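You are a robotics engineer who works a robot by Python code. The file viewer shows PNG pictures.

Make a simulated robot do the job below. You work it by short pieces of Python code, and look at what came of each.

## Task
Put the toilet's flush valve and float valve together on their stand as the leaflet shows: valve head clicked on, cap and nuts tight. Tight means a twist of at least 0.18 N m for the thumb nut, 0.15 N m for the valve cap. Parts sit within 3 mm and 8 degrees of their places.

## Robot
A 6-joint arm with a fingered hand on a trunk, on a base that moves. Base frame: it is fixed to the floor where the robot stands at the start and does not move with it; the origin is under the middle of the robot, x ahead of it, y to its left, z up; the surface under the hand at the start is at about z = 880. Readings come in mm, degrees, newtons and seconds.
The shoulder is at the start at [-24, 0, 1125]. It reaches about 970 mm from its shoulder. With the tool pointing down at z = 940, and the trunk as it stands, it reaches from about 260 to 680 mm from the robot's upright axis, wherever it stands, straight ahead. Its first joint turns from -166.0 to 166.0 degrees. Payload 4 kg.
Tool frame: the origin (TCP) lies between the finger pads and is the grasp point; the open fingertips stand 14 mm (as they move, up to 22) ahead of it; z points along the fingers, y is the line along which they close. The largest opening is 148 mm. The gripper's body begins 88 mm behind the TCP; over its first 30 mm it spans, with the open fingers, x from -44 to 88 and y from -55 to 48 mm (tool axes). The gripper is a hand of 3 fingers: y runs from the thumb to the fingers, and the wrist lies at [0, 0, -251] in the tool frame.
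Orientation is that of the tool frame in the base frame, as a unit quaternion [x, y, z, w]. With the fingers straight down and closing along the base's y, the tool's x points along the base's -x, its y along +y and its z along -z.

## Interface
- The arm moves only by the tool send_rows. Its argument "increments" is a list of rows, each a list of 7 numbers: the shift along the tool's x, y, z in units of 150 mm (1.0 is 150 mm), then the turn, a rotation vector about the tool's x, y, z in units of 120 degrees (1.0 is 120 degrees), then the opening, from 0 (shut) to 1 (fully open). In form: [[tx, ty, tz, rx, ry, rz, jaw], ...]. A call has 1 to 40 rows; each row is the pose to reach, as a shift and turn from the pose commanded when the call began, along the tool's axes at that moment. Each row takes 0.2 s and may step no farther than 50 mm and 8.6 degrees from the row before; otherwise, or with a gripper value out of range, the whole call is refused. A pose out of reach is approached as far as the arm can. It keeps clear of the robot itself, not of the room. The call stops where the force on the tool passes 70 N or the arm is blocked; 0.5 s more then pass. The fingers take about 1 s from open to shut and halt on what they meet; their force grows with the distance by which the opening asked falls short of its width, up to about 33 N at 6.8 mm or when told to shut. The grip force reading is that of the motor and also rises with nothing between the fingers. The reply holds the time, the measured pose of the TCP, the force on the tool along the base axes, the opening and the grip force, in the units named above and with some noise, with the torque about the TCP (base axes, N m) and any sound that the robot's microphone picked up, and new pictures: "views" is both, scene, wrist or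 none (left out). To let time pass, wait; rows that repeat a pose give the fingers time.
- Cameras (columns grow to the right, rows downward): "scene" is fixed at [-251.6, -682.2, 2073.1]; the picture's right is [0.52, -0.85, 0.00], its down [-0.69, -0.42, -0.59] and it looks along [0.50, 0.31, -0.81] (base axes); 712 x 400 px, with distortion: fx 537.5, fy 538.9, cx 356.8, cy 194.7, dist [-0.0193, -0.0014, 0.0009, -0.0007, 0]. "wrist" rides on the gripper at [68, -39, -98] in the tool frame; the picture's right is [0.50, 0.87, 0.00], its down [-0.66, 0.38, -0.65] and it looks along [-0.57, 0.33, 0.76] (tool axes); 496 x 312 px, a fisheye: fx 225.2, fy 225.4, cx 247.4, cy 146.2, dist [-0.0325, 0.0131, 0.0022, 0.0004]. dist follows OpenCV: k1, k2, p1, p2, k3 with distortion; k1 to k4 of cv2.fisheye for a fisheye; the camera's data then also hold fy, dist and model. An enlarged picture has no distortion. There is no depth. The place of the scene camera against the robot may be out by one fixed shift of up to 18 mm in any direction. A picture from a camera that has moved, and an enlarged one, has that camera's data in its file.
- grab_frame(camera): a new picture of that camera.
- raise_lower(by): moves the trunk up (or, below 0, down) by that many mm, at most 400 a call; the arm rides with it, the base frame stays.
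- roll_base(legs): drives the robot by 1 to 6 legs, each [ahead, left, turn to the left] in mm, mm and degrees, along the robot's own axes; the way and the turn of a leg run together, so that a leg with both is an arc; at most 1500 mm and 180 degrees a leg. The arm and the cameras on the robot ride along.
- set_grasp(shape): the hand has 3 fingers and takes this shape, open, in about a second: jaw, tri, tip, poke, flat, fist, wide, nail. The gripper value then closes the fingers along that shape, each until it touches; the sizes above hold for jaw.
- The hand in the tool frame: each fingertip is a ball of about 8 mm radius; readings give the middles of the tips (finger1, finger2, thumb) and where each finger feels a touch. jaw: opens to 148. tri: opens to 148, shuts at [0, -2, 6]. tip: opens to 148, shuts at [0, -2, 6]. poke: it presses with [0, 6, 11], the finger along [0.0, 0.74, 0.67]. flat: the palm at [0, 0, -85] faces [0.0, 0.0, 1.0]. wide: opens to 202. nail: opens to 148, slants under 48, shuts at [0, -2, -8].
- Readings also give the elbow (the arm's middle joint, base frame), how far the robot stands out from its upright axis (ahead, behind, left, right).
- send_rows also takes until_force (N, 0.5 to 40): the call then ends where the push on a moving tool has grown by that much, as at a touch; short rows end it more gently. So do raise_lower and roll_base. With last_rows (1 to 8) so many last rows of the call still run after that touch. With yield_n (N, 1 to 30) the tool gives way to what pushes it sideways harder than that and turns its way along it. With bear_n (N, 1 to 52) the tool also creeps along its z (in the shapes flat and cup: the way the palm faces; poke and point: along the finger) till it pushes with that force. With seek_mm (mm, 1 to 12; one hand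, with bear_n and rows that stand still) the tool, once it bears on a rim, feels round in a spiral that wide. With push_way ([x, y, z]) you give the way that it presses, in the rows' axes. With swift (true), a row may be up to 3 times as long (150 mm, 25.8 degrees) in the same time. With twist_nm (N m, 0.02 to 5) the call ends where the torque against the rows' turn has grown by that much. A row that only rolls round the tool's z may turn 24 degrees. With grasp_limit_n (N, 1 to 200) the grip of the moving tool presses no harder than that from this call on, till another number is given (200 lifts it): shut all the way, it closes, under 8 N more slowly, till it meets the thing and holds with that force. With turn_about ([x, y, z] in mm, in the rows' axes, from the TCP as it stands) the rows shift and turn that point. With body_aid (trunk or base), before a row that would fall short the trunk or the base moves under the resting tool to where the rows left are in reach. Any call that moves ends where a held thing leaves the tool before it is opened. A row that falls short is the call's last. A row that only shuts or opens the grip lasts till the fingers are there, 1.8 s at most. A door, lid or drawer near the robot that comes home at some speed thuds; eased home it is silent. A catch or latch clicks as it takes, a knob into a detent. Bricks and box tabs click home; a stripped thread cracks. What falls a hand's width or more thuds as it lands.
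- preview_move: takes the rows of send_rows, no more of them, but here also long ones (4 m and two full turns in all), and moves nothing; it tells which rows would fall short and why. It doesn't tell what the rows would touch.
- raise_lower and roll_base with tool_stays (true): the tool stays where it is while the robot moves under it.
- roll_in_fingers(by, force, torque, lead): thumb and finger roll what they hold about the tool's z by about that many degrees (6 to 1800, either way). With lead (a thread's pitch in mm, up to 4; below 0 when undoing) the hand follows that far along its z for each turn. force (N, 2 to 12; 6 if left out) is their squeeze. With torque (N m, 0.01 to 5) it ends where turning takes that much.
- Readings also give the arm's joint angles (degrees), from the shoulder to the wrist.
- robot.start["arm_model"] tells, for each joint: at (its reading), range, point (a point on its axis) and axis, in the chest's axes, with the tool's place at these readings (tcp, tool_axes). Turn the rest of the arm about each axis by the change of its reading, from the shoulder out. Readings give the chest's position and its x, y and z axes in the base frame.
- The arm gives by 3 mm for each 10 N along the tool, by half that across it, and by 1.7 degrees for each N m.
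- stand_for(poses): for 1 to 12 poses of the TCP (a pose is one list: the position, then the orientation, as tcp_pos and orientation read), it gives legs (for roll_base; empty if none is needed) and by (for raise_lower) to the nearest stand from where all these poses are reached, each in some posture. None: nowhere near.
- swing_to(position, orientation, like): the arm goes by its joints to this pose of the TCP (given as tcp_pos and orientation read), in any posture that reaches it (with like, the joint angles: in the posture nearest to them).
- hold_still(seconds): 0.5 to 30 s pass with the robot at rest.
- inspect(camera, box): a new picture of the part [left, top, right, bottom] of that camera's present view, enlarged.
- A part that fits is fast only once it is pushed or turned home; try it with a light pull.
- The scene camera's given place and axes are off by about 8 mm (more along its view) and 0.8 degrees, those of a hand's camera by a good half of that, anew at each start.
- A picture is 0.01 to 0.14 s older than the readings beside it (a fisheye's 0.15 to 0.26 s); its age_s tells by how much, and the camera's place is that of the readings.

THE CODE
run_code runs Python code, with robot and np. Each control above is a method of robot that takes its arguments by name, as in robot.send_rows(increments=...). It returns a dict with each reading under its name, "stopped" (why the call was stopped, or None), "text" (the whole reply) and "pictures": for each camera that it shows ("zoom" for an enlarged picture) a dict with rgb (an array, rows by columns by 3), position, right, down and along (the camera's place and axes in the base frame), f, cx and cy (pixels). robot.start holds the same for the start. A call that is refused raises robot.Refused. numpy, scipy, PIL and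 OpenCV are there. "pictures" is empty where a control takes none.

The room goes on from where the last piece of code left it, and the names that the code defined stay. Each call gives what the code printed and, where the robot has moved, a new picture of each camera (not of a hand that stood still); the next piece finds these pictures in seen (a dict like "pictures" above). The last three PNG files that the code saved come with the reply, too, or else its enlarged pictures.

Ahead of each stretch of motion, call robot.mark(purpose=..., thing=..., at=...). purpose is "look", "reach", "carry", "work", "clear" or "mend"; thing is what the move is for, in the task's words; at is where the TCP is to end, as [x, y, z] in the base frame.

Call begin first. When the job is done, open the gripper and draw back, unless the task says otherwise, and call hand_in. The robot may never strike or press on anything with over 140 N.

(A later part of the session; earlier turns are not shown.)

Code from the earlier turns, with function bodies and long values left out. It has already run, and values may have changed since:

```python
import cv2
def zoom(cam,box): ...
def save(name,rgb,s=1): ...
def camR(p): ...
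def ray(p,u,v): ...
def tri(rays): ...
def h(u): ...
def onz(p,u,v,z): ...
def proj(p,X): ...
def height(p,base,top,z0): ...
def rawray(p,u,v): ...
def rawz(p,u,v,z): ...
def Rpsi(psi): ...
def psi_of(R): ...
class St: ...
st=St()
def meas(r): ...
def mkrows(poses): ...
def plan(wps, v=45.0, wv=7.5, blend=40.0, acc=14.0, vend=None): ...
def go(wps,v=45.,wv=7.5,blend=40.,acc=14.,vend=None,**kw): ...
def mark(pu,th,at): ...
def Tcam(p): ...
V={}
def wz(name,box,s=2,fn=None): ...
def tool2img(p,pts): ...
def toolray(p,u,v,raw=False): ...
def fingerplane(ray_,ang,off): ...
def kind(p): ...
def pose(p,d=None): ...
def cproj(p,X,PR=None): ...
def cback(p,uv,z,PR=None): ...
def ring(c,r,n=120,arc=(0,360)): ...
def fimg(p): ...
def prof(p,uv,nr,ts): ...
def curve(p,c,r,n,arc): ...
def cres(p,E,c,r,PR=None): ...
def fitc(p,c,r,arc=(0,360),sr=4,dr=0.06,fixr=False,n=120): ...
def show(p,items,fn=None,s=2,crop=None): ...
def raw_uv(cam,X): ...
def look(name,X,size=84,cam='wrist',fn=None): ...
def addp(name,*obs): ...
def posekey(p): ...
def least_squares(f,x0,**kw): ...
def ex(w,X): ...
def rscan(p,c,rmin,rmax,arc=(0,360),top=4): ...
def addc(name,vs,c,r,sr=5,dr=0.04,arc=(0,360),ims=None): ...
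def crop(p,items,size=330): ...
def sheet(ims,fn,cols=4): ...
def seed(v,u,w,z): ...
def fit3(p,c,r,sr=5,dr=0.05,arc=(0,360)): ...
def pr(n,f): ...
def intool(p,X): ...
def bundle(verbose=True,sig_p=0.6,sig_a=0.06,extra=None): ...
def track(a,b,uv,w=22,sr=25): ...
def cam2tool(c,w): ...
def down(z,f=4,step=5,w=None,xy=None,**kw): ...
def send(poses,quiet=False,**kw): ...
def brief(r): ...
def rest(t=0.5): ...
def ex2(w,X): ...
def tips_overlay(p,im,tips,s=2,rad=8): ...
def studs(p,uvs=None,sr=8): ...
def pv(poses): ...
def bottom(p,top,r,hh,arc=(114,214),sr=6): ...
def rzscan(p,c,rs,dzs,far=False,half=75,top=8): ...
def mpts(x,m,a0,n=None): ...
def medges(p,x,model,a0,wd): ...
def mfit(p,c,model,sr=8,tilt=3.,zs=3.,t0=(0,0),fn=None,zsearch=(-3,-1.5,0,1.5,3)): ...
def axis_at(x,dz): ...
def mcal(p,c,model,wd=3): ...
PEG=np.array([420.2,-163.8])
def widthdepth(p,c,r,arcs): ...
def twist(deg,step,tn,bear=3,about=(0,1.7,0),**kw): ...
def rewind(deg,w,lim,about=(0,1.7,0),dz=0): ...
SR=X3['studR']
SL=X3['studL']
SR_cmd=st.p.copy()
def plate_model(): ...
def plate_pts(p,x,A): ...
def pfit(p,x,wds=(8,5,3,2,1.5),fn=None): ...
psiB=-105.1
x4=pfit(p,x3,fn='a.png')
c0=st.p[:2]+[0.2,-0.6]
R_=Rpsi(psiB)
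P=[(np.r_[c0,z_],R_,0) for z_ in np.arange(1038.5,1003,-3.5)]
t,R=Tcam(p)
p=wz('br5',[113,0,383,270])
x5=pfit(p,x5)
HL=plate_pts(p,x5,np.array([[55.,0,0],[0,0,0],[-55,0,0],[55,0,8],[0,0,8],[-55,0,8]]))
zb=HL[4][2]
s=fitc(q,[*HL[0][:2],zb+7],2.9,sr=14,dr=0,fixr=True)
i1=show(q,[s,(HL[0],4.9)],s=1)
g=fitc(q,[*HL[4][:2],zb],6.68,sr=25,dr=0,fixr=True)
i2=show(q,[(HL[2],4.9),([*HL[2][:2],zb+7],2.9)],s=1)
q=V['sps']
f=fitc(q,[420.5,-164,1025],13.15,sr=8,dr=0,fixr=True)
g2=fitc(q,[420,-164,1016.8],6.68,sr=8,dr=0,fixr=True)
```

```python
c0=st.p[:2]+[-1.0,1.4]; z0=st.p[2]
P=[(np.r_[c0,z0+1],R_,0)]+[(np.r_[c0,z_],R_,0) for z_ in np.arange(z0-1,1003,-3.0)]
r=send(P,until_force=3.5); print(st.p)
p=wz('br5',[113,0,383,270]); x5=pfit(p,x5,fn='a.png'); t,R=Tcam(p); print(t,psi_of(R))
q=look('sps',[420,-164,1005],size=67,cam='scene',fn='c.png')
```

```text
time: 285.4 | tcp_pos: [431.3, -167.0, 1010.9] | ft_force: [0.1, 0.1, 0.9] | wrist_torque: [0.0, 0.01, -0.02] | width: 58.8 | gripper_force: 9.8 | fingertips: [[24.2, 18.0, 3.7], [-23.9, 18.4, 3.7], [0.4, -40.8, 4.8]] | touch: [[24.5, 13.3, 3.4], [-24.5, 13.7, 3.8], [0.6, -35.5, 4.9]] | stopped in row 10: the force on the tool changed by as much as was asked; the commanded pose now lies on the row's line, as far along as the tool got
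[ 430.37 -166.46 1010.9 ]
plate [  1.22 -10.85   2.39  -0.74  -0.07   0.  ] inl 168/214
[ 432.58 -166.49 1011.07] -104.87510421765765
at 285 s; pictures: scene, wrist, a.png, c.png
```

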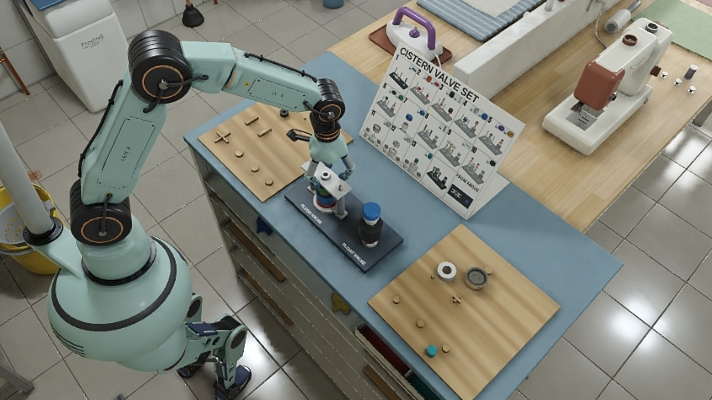

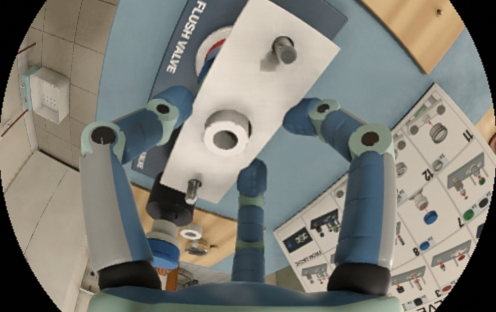

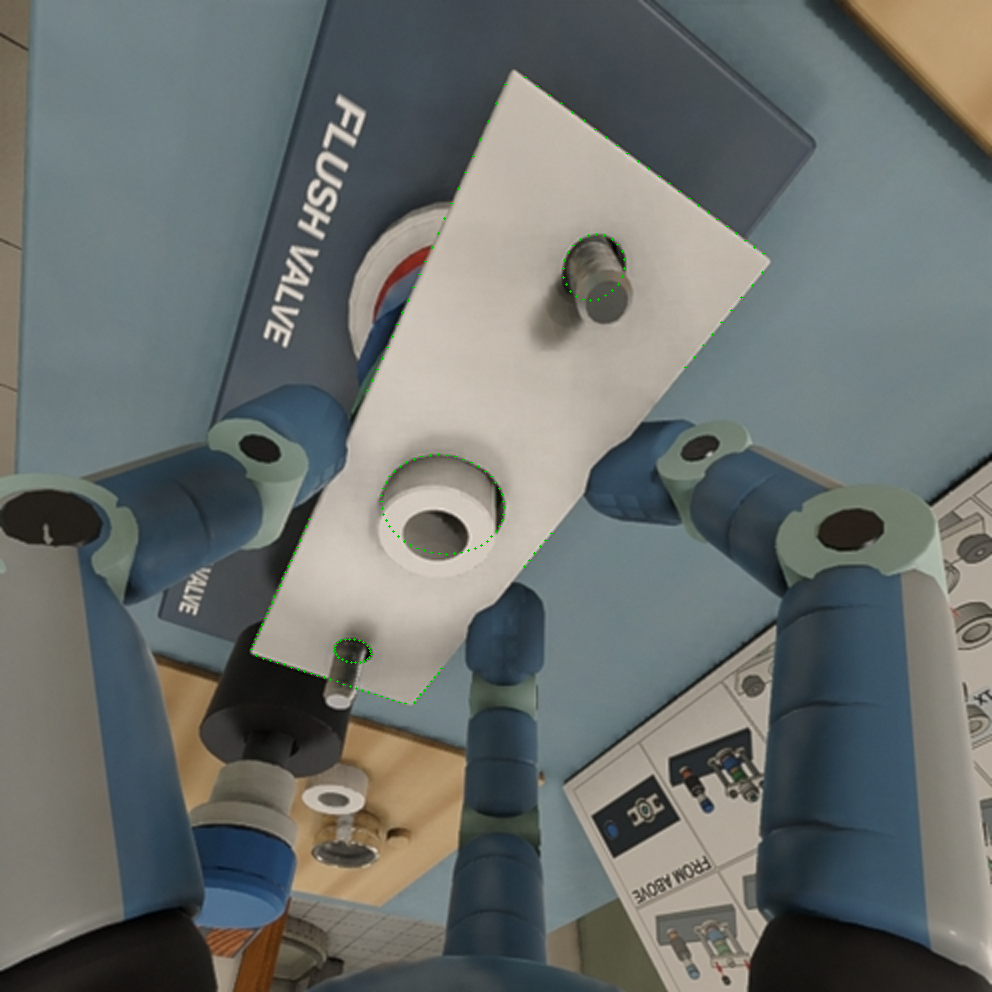

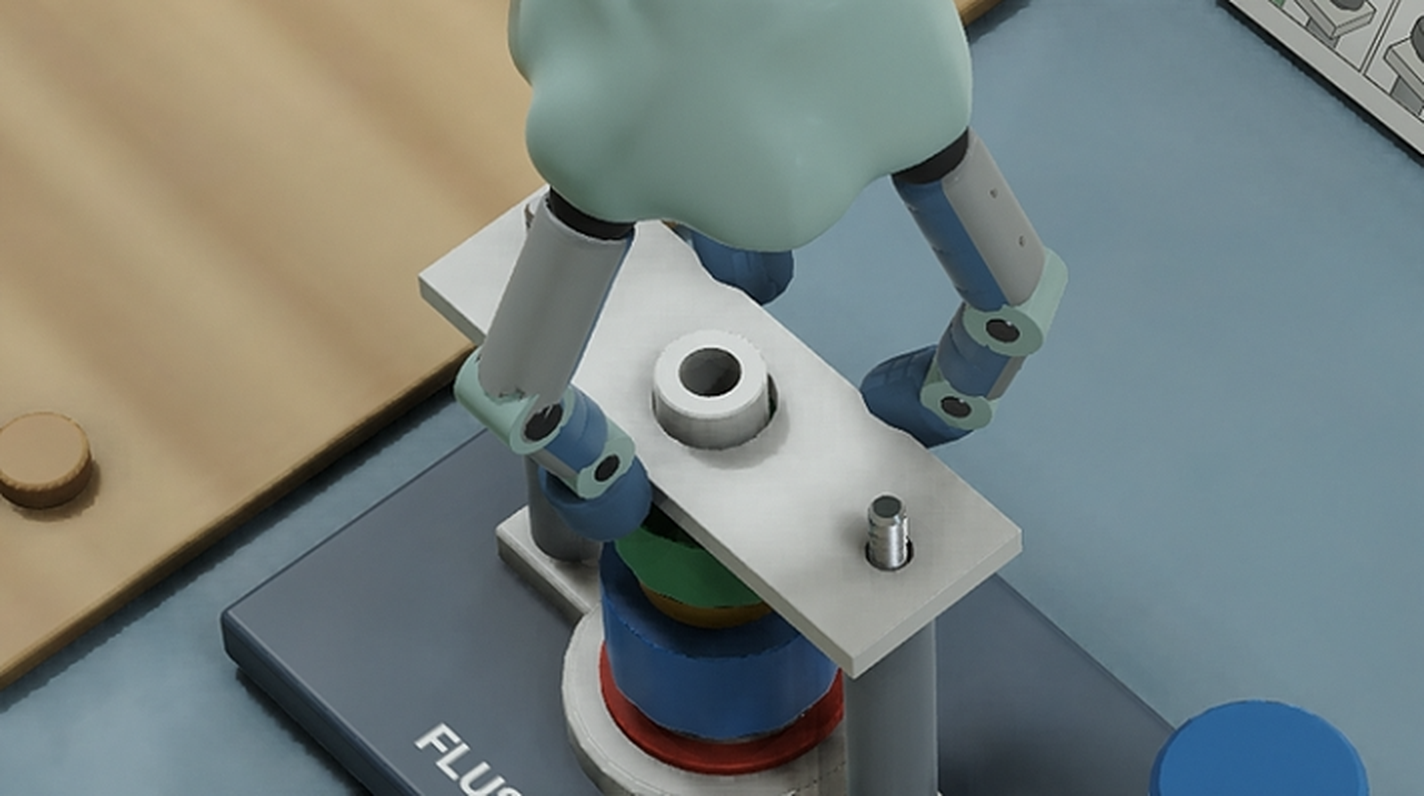

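```python
mark('clear','bridge plate',[st.p[0],st.p[1],1058])
send([(st.p,st.R,82)],quiet=True)
N1=np.array([629.3,135.0,902]); N2=np.array([697.3,125.8,902])
mark('reach','thumb nut',[N1[0],N1[1],905])
r=go([([st.p[0],st.p[1],1062],psiB,82),([500,-62,1055],-113,56),([N1[0]-0.5,N1[1],975],-133,44),([N1[0]-0.5,N1[1],934],-133,44)],blend=[16,40,25])
r=rest()
p=look('n1b',N1,size=84); t,R=Tcam(p); print(t)
f=fitc(p,N1,13.4,sr=20,dr=0.04); pr('out',f); g=fitc(p,f['c'],4.6,sr=4,dr=0.15); pr('hole',g); print(intool(p,f['c']),intool(p,g['c'])); print(rscan(p,f['c'],3,15,top=6))
show(p,[f,g],'a.png')
q=look('n2s',N2,size=60); save('b.png',q['rgb'],2)
q=look('sps',[420,-164,1005],size=67,cam='scene',fn='c.png')
```

```text
time: 289.6 | tcp_pos: [630.7, 134.4, 935.5] | ft_force: [0.3, 0.2, -0.3] | wrist_torque: [0.04, -0.01, 0.02] | width: 45.3 | gripper_force: 0.1 | fingertips: [[26.2, 14.6, 6.2], [-26.4, 15.5, 5.3], [-0.4, -30.5, 6.3]]
time: 290.1 | tcp_pos: [630.5, 135.4, 934.9] | ft_force: [0.0, -0.1, -0.2] | mean force: [0.04, 0.02, -0.06] | wrist_torque: [0.01, 0.0, 0.02] | width: 45.6 | gripper_force: 0.0 | fingertips: [[26.2, 14.6, 6.2], [-26.4, 15.5, 5.3], [-0.4, -30.5, 6.3]]
[631.42 135.24 935.2 ]
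out [630.13 134.17 902.  ] r 13.44 n 92 rms 0.31
hole [630.14 134.12 902.  ] r 4.38 n 119 rms 0.28
[-1.72 -0.4  33.2 ] [-1.76 -0.37 33.2 ]
[(3.55, 2.8), (3.75, 2.9), (3.95, 3.0), (4.4, 21.9), (5.0, 10.4), (13.45, 20.0)]
at 290 s; pictures: scene, wrist, a.png, b.png, c.png
```

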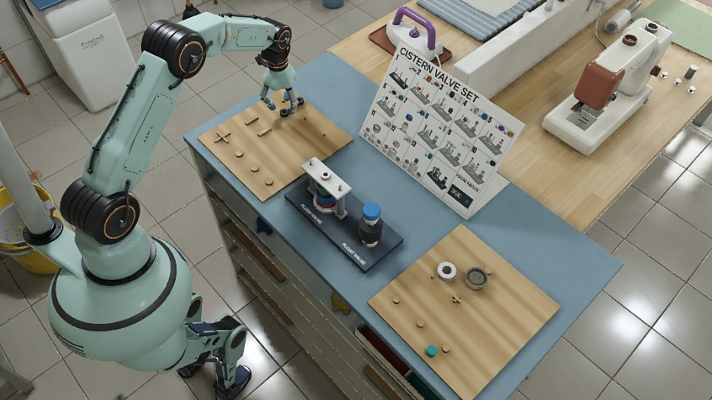

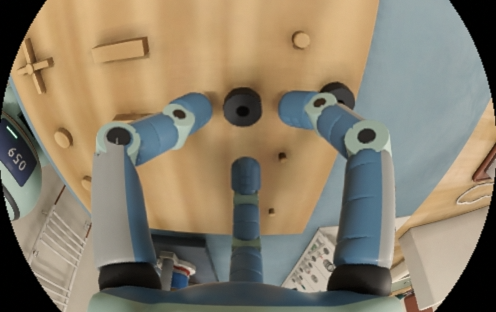

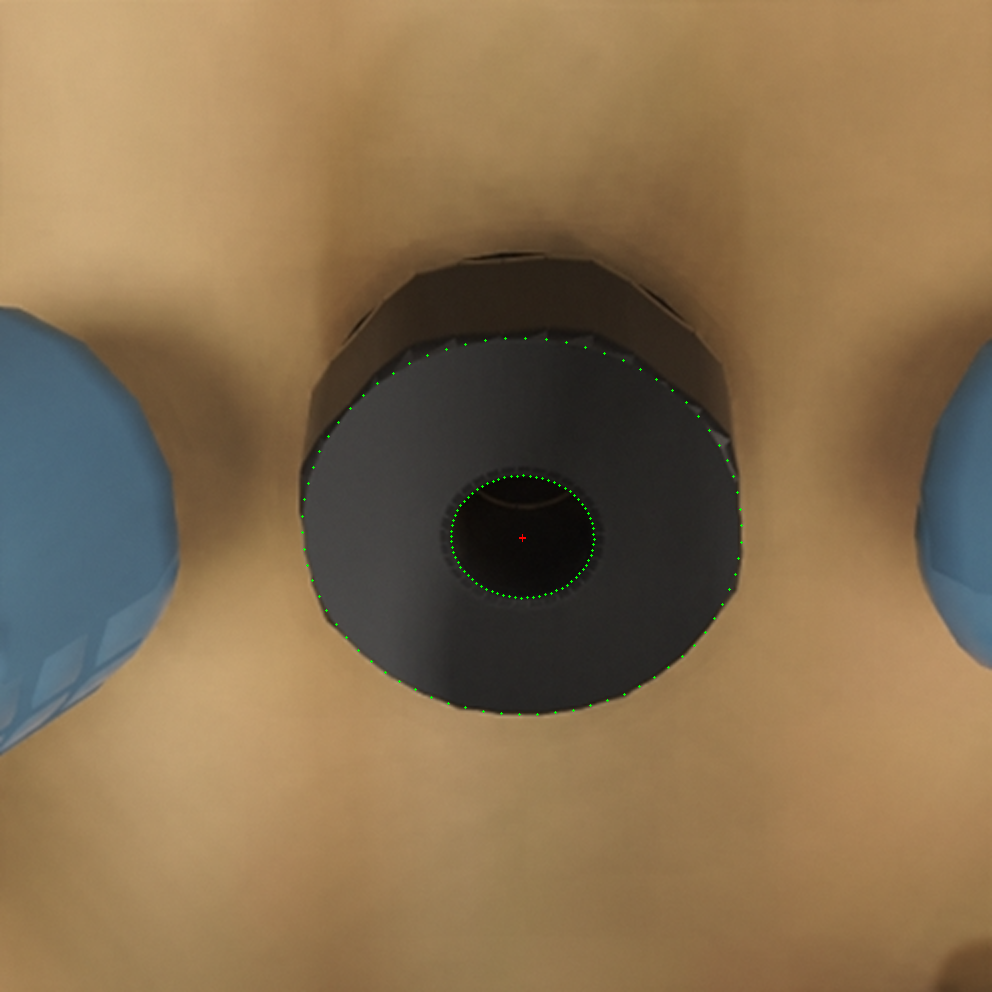

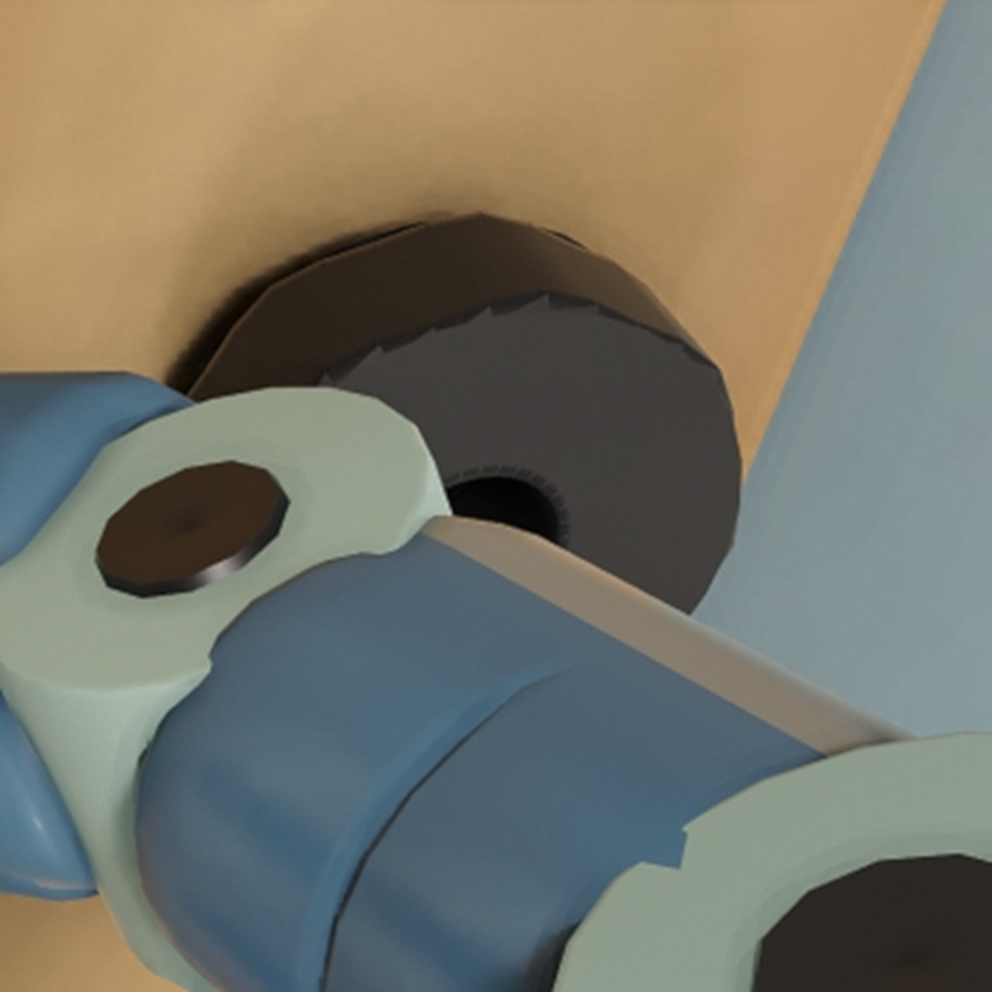

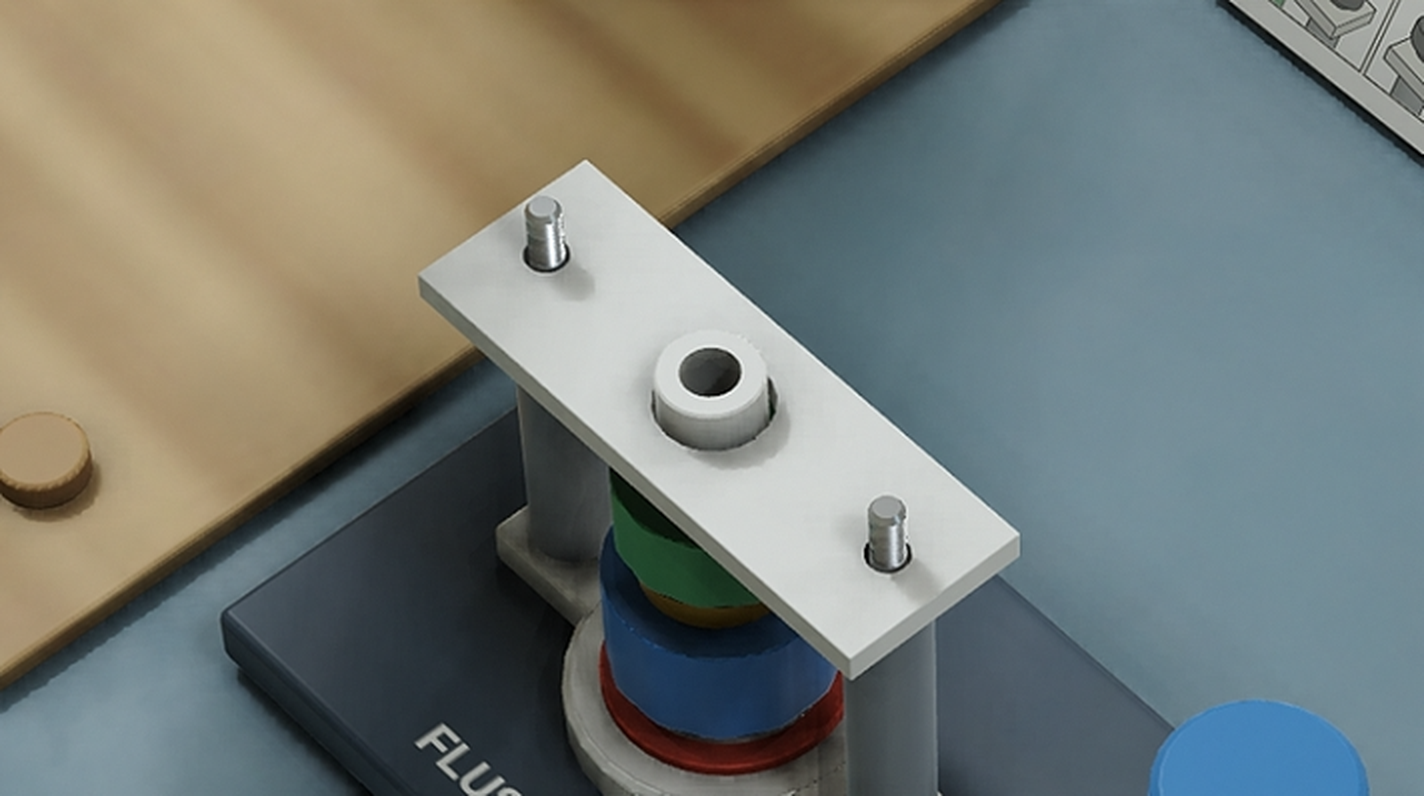

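```python
d=st.R@np.array([-2.9,-1.0,0]); xy=st.p[:2]+d[:2]
r=go([([*xy,904],-133,39)],v=13,acc=7)
r=send([(st.p,st.R,0)],grasp_limit_n=10)
print(r['width'],r['touch'])
p=wz('n1h',[198,80,298,180]); t,R=Tcam(p); print(t)
f=fitc(p,t+R@[1.2,0.6,3],13.44,sr=14,dr=0.04); pr('out',f); g=fitc(p,f['c'],4.4,sr=4,dr=0.1); pr('hole',g); print(intool(p,f['c']),intool(p,g['c']))
show(p,[f,g],'a.png')
```

```text
time: 291.4 | tcp_pos: [628.6, 133.5, 906.2] | ft_force: [0.4, 0.0, 0.7] | wrist_torque: [-0.01, -0.02, -0.01] | width: 38.0 | gripper_force: 0.0 | fingertips: [[23.7, 13.4, 5.3], [-23.1, 13.7, 6.2], [-0.6, -26.5, 5.5]]
time: 292.5 | tcp_pos: [628.8, 133.5, 906.3] | ft_force: [0.8, 0.6, -0.2] | mean force: [-0.1, -0.16, 0.42] | wrist_torque: [0.02, 0.0, -0.02] | width: 23.0 | gripper_force: 7.1 | fingertips: [[17.8, 9.8, 6.0], [-16.6, 9.2, 5.4], [-0.1, -18.4, 6.0]] | touch: [[11.3, 5.8, 5.6], [-11.1, 7.0, 6.7], [0.7, -14.4, 6.2]]
23.0 [[11.3, 5.8, 5.6], [-11.1, 7.0, 6.7], [0.7, -14.4, 6.2]]
[628.19 133.2  906.39]
out [629.81 134.91 903.4 ] r 13.25 n 82 rms 0.38
hole [629.82 134.86 903.4 ] r 4.29 n 116 rms 0.27
[2.35 0.01 3.  ] [2.31 0.05 3.  ]
at 292 s; pictures: scene, wrist, a.png
```

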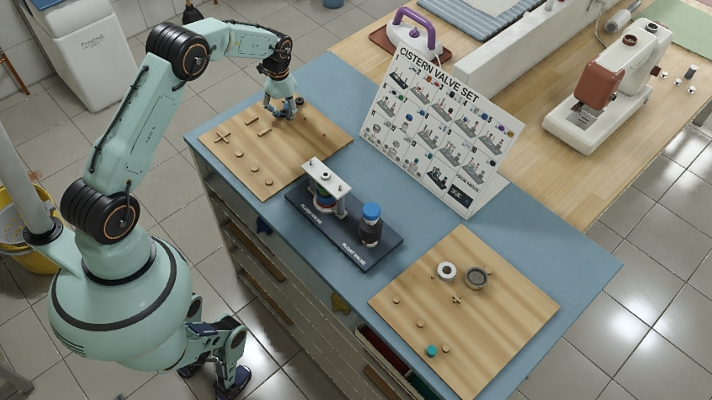

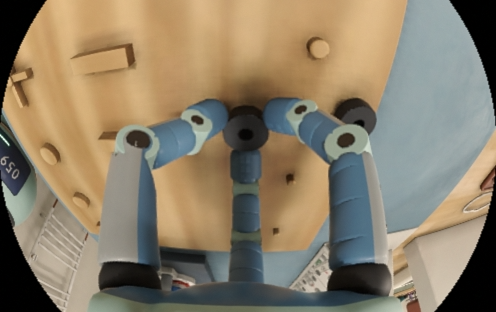

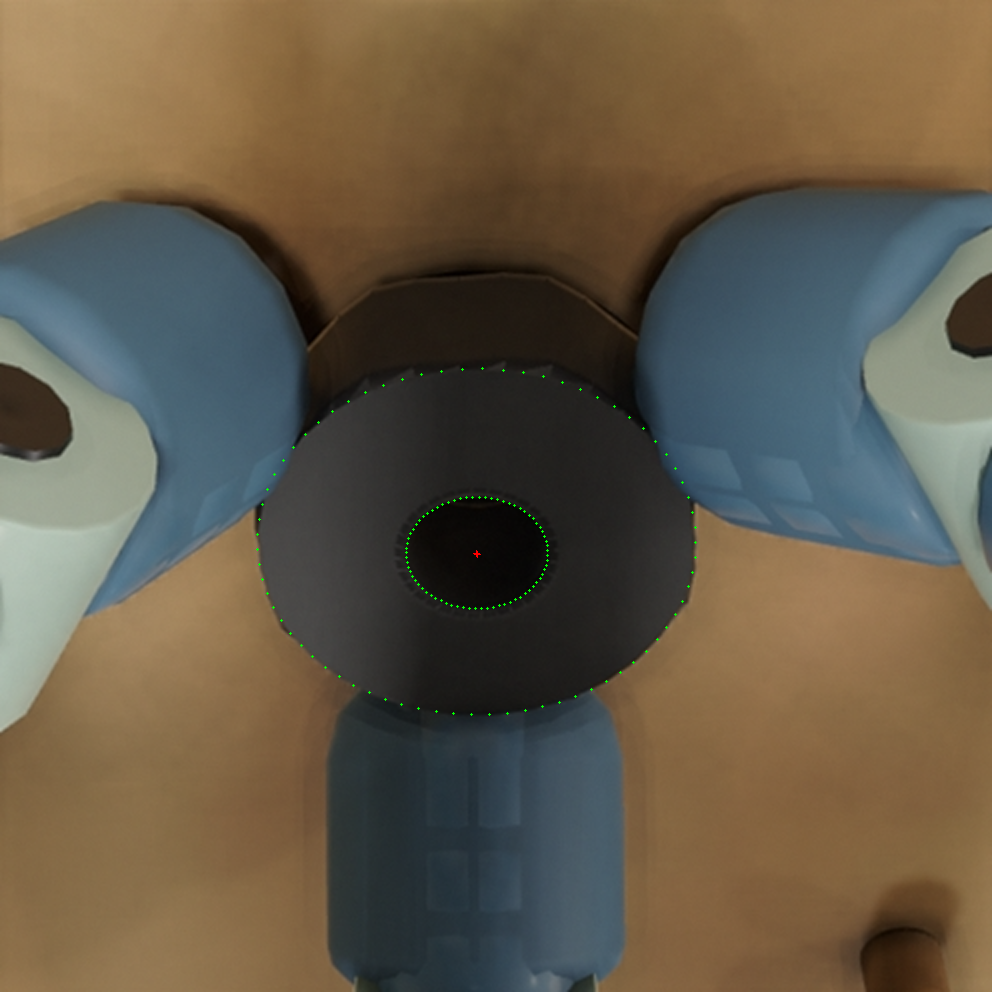

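```python
nutT=np.array([1.4,0.5,4.4]); psiN=-135
e=Rpsi(psiN)@nutT; tg=np.array([405.8,-216.3])-e[:2]; print(tg,SR_cmd)
mark('carry','thumb nut',[*tg,1033])
r=go([([st.p[0],st.p[1],945],-133,0),([510,-50,1076],psiN,0),([*tg,1072],psiN,0)],blend=[25,70],acc=11,quiet=True,grasp_limit_n=8)
r=rest()
def nutlook(S,guess,fn='a.png'):
    p=wz('nb',[198,60,298,160]); t,R=Tcam(p); print('tcp',t,psi_of(R))
    f=fit3(p,t+R@guess,13.44,sr=10,dr=0.03); g=fitc(p,f['c'],4.38,sr=3,dr=0.05); pr('out',f); pr('hole',g); print('in tool',intool(p,f['c']))
    s=fitc(p,S,2.9,sr=14,dr=0.03); pr('stud',s); print('stud-nut',s['c']-f['c'])
    show(p,[f,g,s],fn); return p,f,s
p,f,s=nutlook(SR,nutT)
q=look('sps',[*SR[:2],1040],size=67,cam='scene'); im=show(q,[(f['c'],13.44),(f['c']-[0,0,12],13.44),(s['c'],2.9)],s=3); H,W=im.shape[:2]; save('c.png',im[H//2-450:H//2+450,W//2-450:W//2+450])
```

```text
[ 404.46 -216.94] [ 404.57 -217.01  993.9 ]
time: 296.2 | tcp_pos: [404.2, -215.5, 1072.8] | ft_force: [0.3, -0.7, -0.2] | mean force: [0.12, 0.22, 0.02] | wrist_torque: [0.0, -0.01, -0.01] | width: 23.0 | gripper_force: 8.0 | fingertips: [[16.3, 8.9, 5.9], [-16.2, 8.8, 5.3], [-0.7, -19.2, 5.0]] | touch: [[12.6, 6.6, 6.2], [-9.5, 7.9, 4.9], [1.4, -13.0, 5.1]]
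tcp [ 403.94 -217.27 1072.88] -134.70162473848788
out [ 406.19 -215.43 1071.33] r 13.44 n 63 rms 0.43
hole [ 406.25 -215.46 1071.33] r 4.34 n 112 rms 0.25
in tool [2.89 0.3  1.55]
stud [ 406.82 -217.73 1023.49] r 3.00 n 100 rms 0.26
stud-nut [  0.63  -2.3  -47.85]
at 296 s; pictures: scene, wrist, a.png, c.png
```

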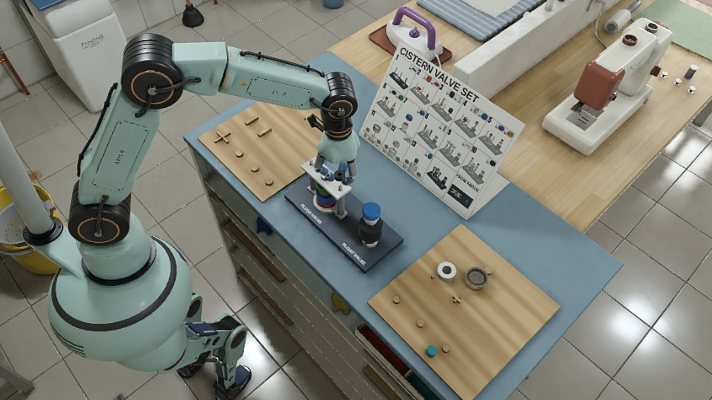

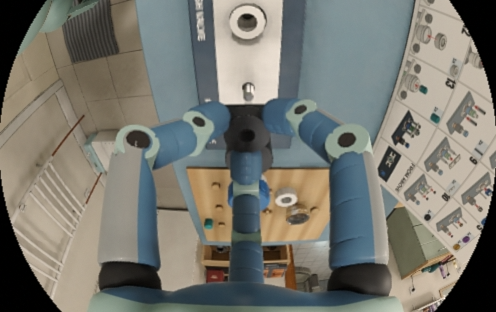

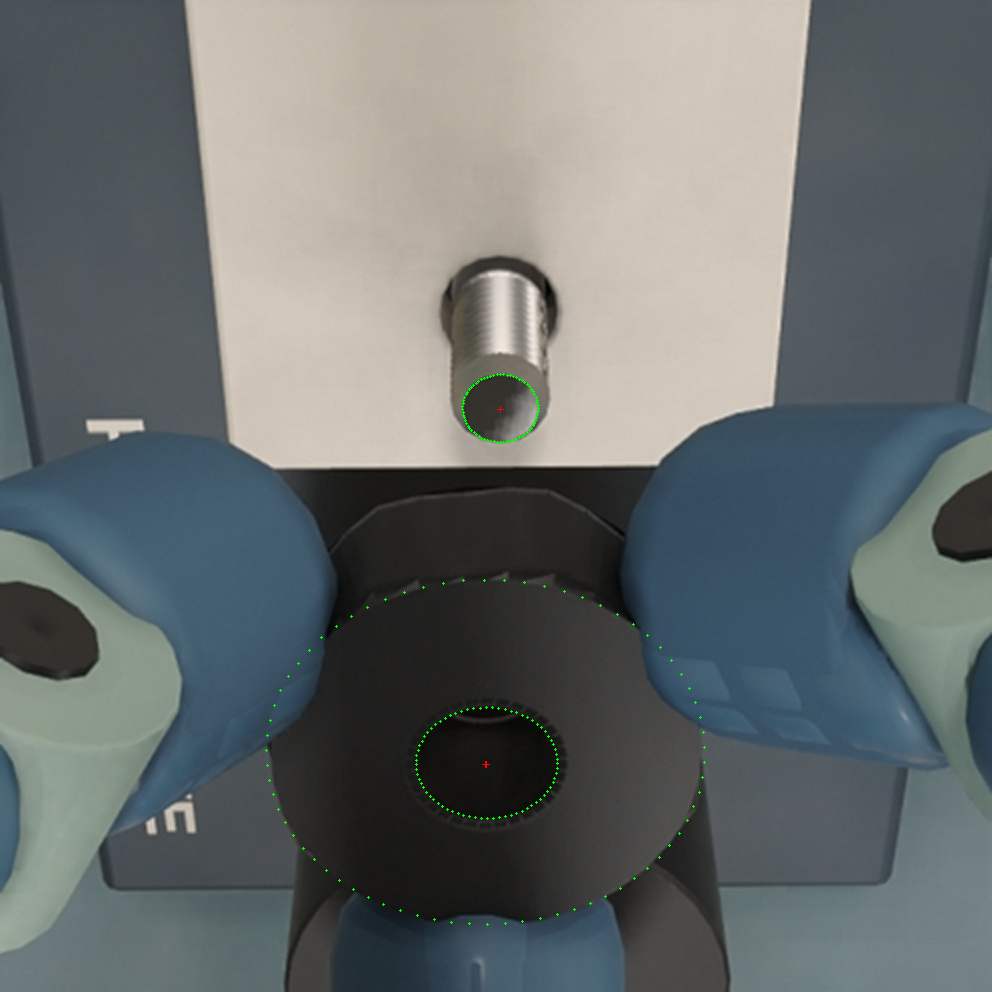

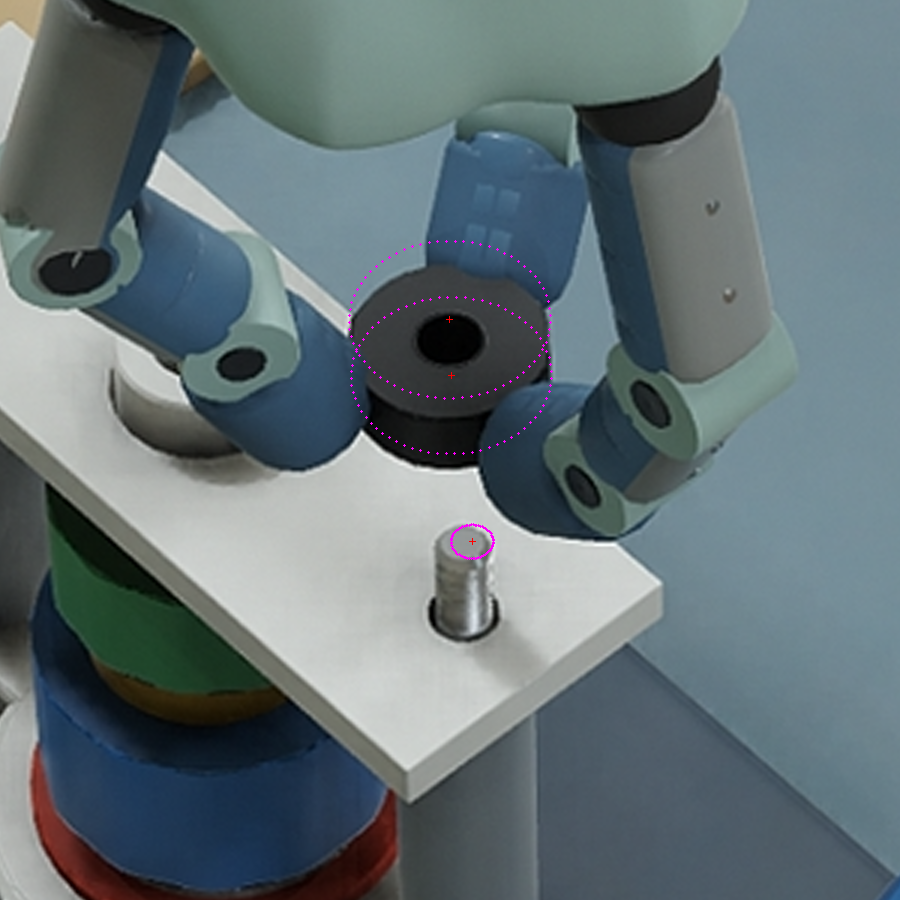

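```python
xy=st.p[:2]+[1.1,-0.35]
r=go([([*xy,1051],psiN,0)],v=10,acc=7,quiet=True)
r=down(1026,f=3,step=3.5); print(st.p)
p=wz('nb2',[198,70,298,170],fn='a.png')
q=look('sps',[*SR[:2],1025],size=67,cam='scene'); im=cv2.resize(q['rgb'],None,fx=3,fy=3,interpolation=cv2.INTER_CUBIC); H,W=im.shape[:2]; save('c.png',im[H//2-450:H//2+450,W//2-450:W//2+450])
```

```text
time: 298.7 | tcp_pos: [405.8, -216.8, 1043.0] | ft_force: [-0.9, 0.1, -0.1] | wrist_torque: [-0.03, 0.02, -0.01] | width: 23.1 | gripper_force: 7.7 | fingertips: [[17.2, 9.3, 6.8], [-16.2, 8.8, 5.3], [0.2, -18.0, 5.5]] | touch: [[12.3, 6.6, 6.3], [-10.1, 7.8, 5.2], [1.6, -13.2, 4.4]] | stopped in row 5: the force on the tool changed by as much as was asked; the commanded pose now lies on the row's line, as far along as the tool got
[ 405.56 -217.29 1043.  ]
at 299 s; pictures: scene, wrist, a.png, c.png
```

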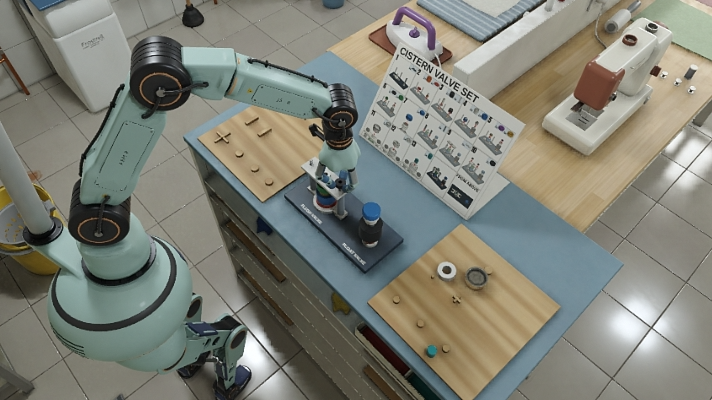

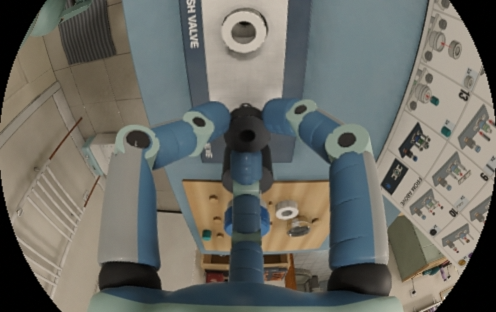

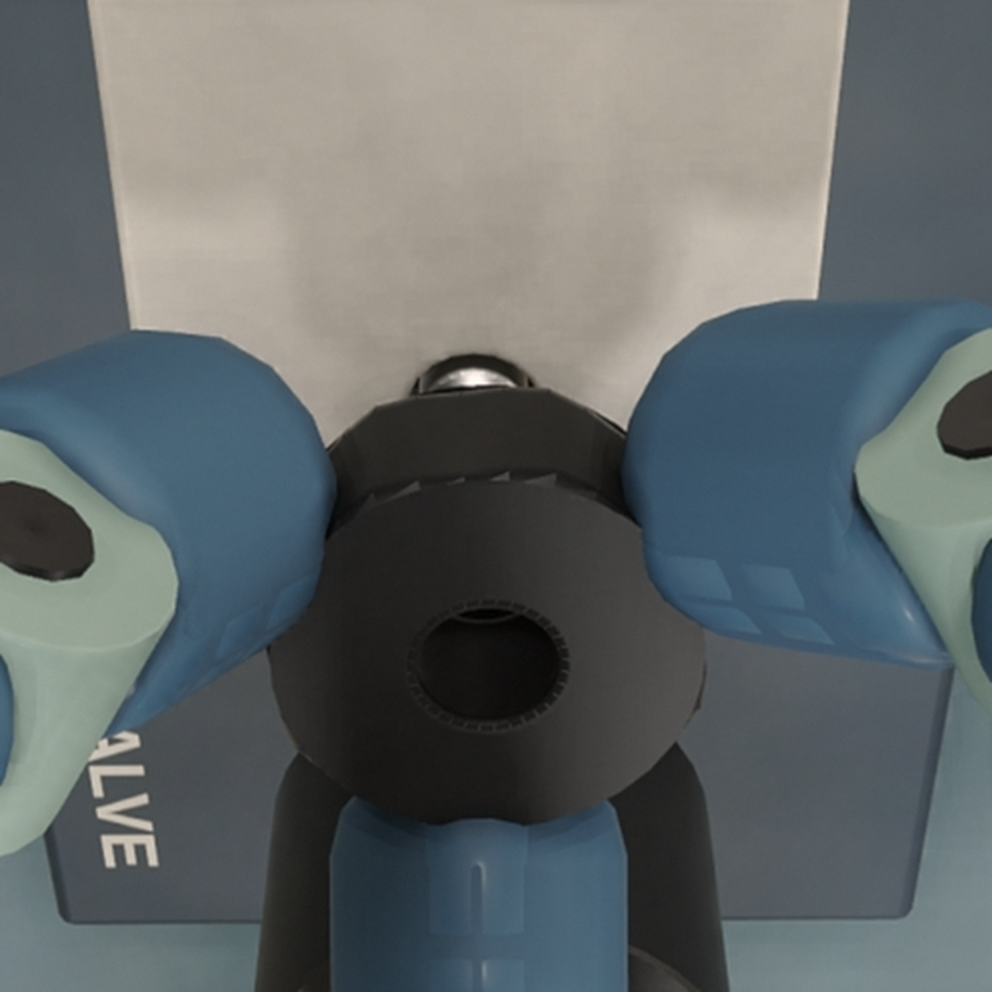

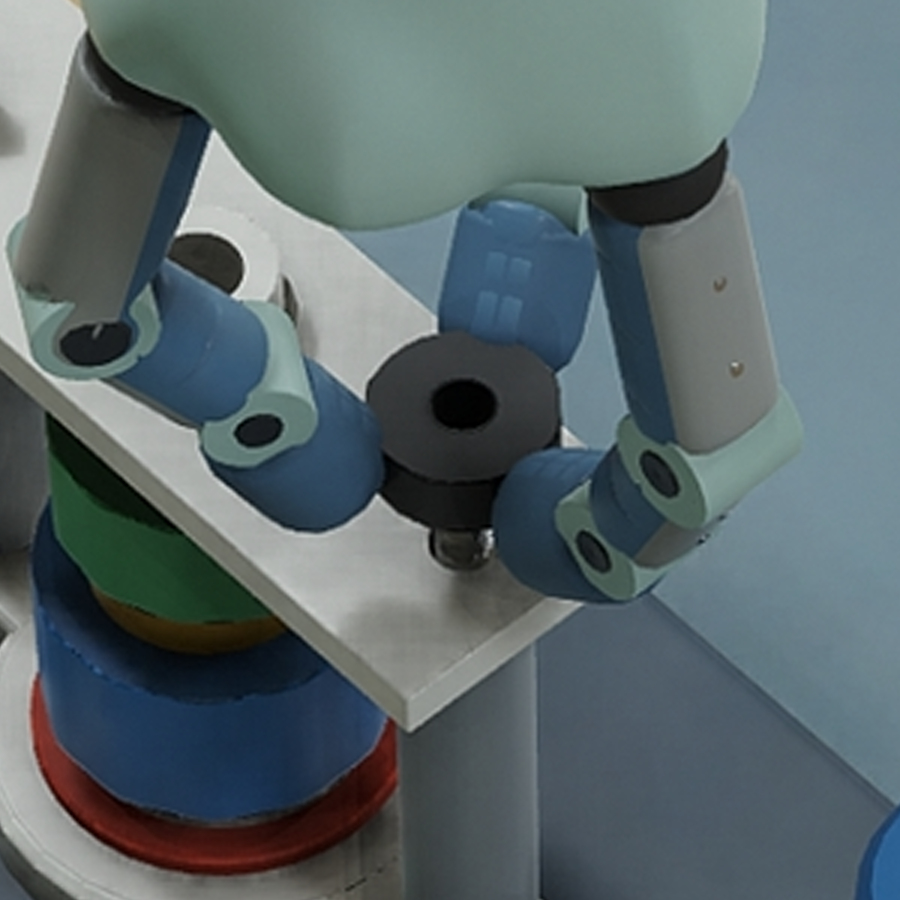

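```python
p=wz('nb2',[198,70,298,170]); t,R=Tcam(p); print(t)
g=fitc(p,cback(p,[h(489),h(665)],t[2]-4.2)[0],4.38,sr=4,dr=0.05); pr('hole',g); print(intool(p,g['c']))
a0=210+psi_of(R)
b=fitc(p,[*SR[:2],1007.3],4.95,sr=14,dr=0,fixr=True,arc=(a0-60,a0+60)); pr('base',b); print('stud-nut',b['c']-g['c'])
show(p,[g,b,(np.r_[g['c'][:2],1007.3],4.95)],'a.png')
q=look('sps',[*SR[:2],1025],size=67,cam='scene')
g2=fitc(q,[*SR[:2],1038.8],4.38,sr=5,dr=0,fixr=True); b2=fitc(q,[*SR[:2],1007.3],4.95,sr=3,dr=0,fixr=True,arc=(140,290)); pr('hole',g2); pr('base',b2); print(b2['c']-g2['c'])
save('c.png',crop(q,[(g2['c']-[0,0,12],20),g2,b2],800))
```

```text
[ 406.12 -217.64 1041.18]
hole [ 407.97 -218.   1036.98] r 4.44 n 107 rms 0.32
[1.04 1.55 4.21]
base [ 407.07 -217.77 1007.3 ] r 4.95 n 111 rms 0.27
stud-nut [ -0.9    0.23 -29.68]
hole [ 405.95 -217.16 1038.8 ] r 4.38 n 120 rms 0.27
base [ 405.98 -216.59 1007.3 ] r 4.95 n 96 rms 0.20
[  0.03   0.56 -31.5 ]
at 299 s; pictures: a.png, c.png
```

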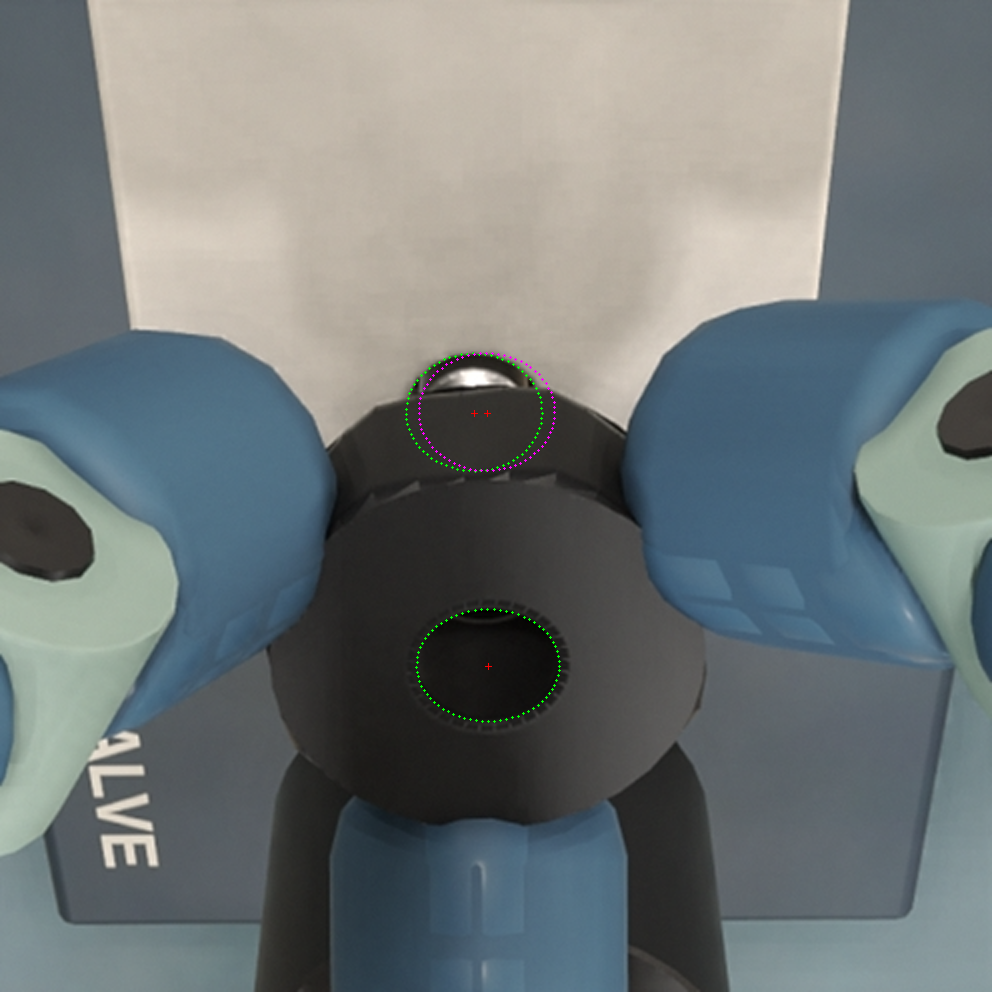

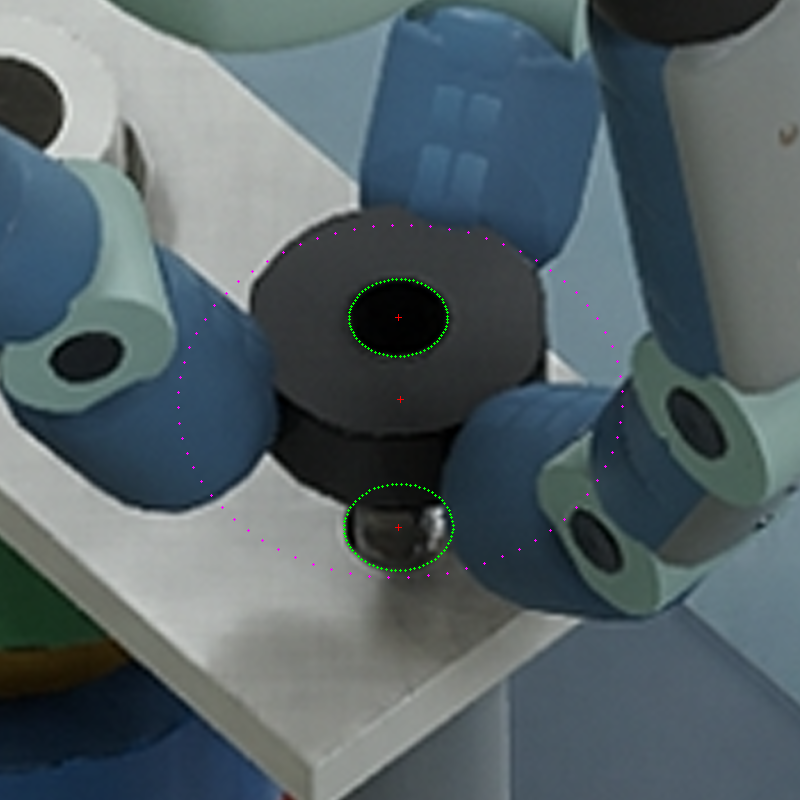

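```python
c0=st.p[:2]+[-0.75,0.25]; z0=st.p[2]; R_=Rpsi(psiN)
P=[(np.r_[c0,z0],R_,0)]+[(np.r_[c0,z_],R_,0) for z_ in np.arange(z0-1.5,1026,-2.0)]
r=send(P,until_force=4); print(st.p)
def nutz(S,fn='a.png',zt=None):
    p=wz('nb2',[198,70,298,170]); t,R=Tcam(p)
    g=fitc(p,t+R@[1,1.3,4.2],4.38,sr=12,dr=0.05); pr('hole',g); print('in tool',intool(p,g['c']))
    show(p,[g],fn)
    q=look('sps',[*S[:2],1025],size=67,cam='scene')
    best=None
    for z_ in np.arange(1022,1042,2.):
        g2=fitc(q,[*S[:2],z_],4.38,sr=2,dr=0,fixr=True)
        if g2 and (best is None or g2['n']/(g2['rms']+.2)>best['n']/(best['rms']+.2)): best=g2
    o=pose(q)[0]; d=best['c']-o; k=((np.r_[S[:2]]-o[:2])@d[:2])/(d[:2]@d[:2]); X=o+k*d; print('nut top by scene',X,best['n'],best['rms'])
    save('c.png',crop(q,[([*S[:2],1022],20),best],800)); return X
nutz(np.array([406.0,-216.6]))
```

```text
time: 300.9 | tcp_pos: [405.2, -216.9, 1032.6] | ft_force: [0.5, 0.8, 0.8] | wrist_torque: [0.0, -0.04, 0.0] | width: 22.6 | gripper_force: 8.2 | fingertips: [[16.2, 9.8, 6.4], [-15.5, 8.7, 5.6], [-0.6, -18.5, 5.9]] | touch: [[11.3, 7.1, 6.8], [-10.4, 8.2, 7.0], [1.0, -12.9, 5.2]] | stopped in row 8: the force on the tool changed by as much as was asked; the commanded pose now lies on the row's line, as far along as the tool got
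[ 404.81 -217.04 1032.6 ]
hole [ 407.4  -218.18 1028.  ] r 4.42 n 106 rms 0.35
in tool [0.55 1.84 4.2 ]
nut top by scene [ 406.09 -216.74 1028.2 ] 116 0.22238708862233905
at 301 s; pictures: scene, wrist, a.png, c.png
```

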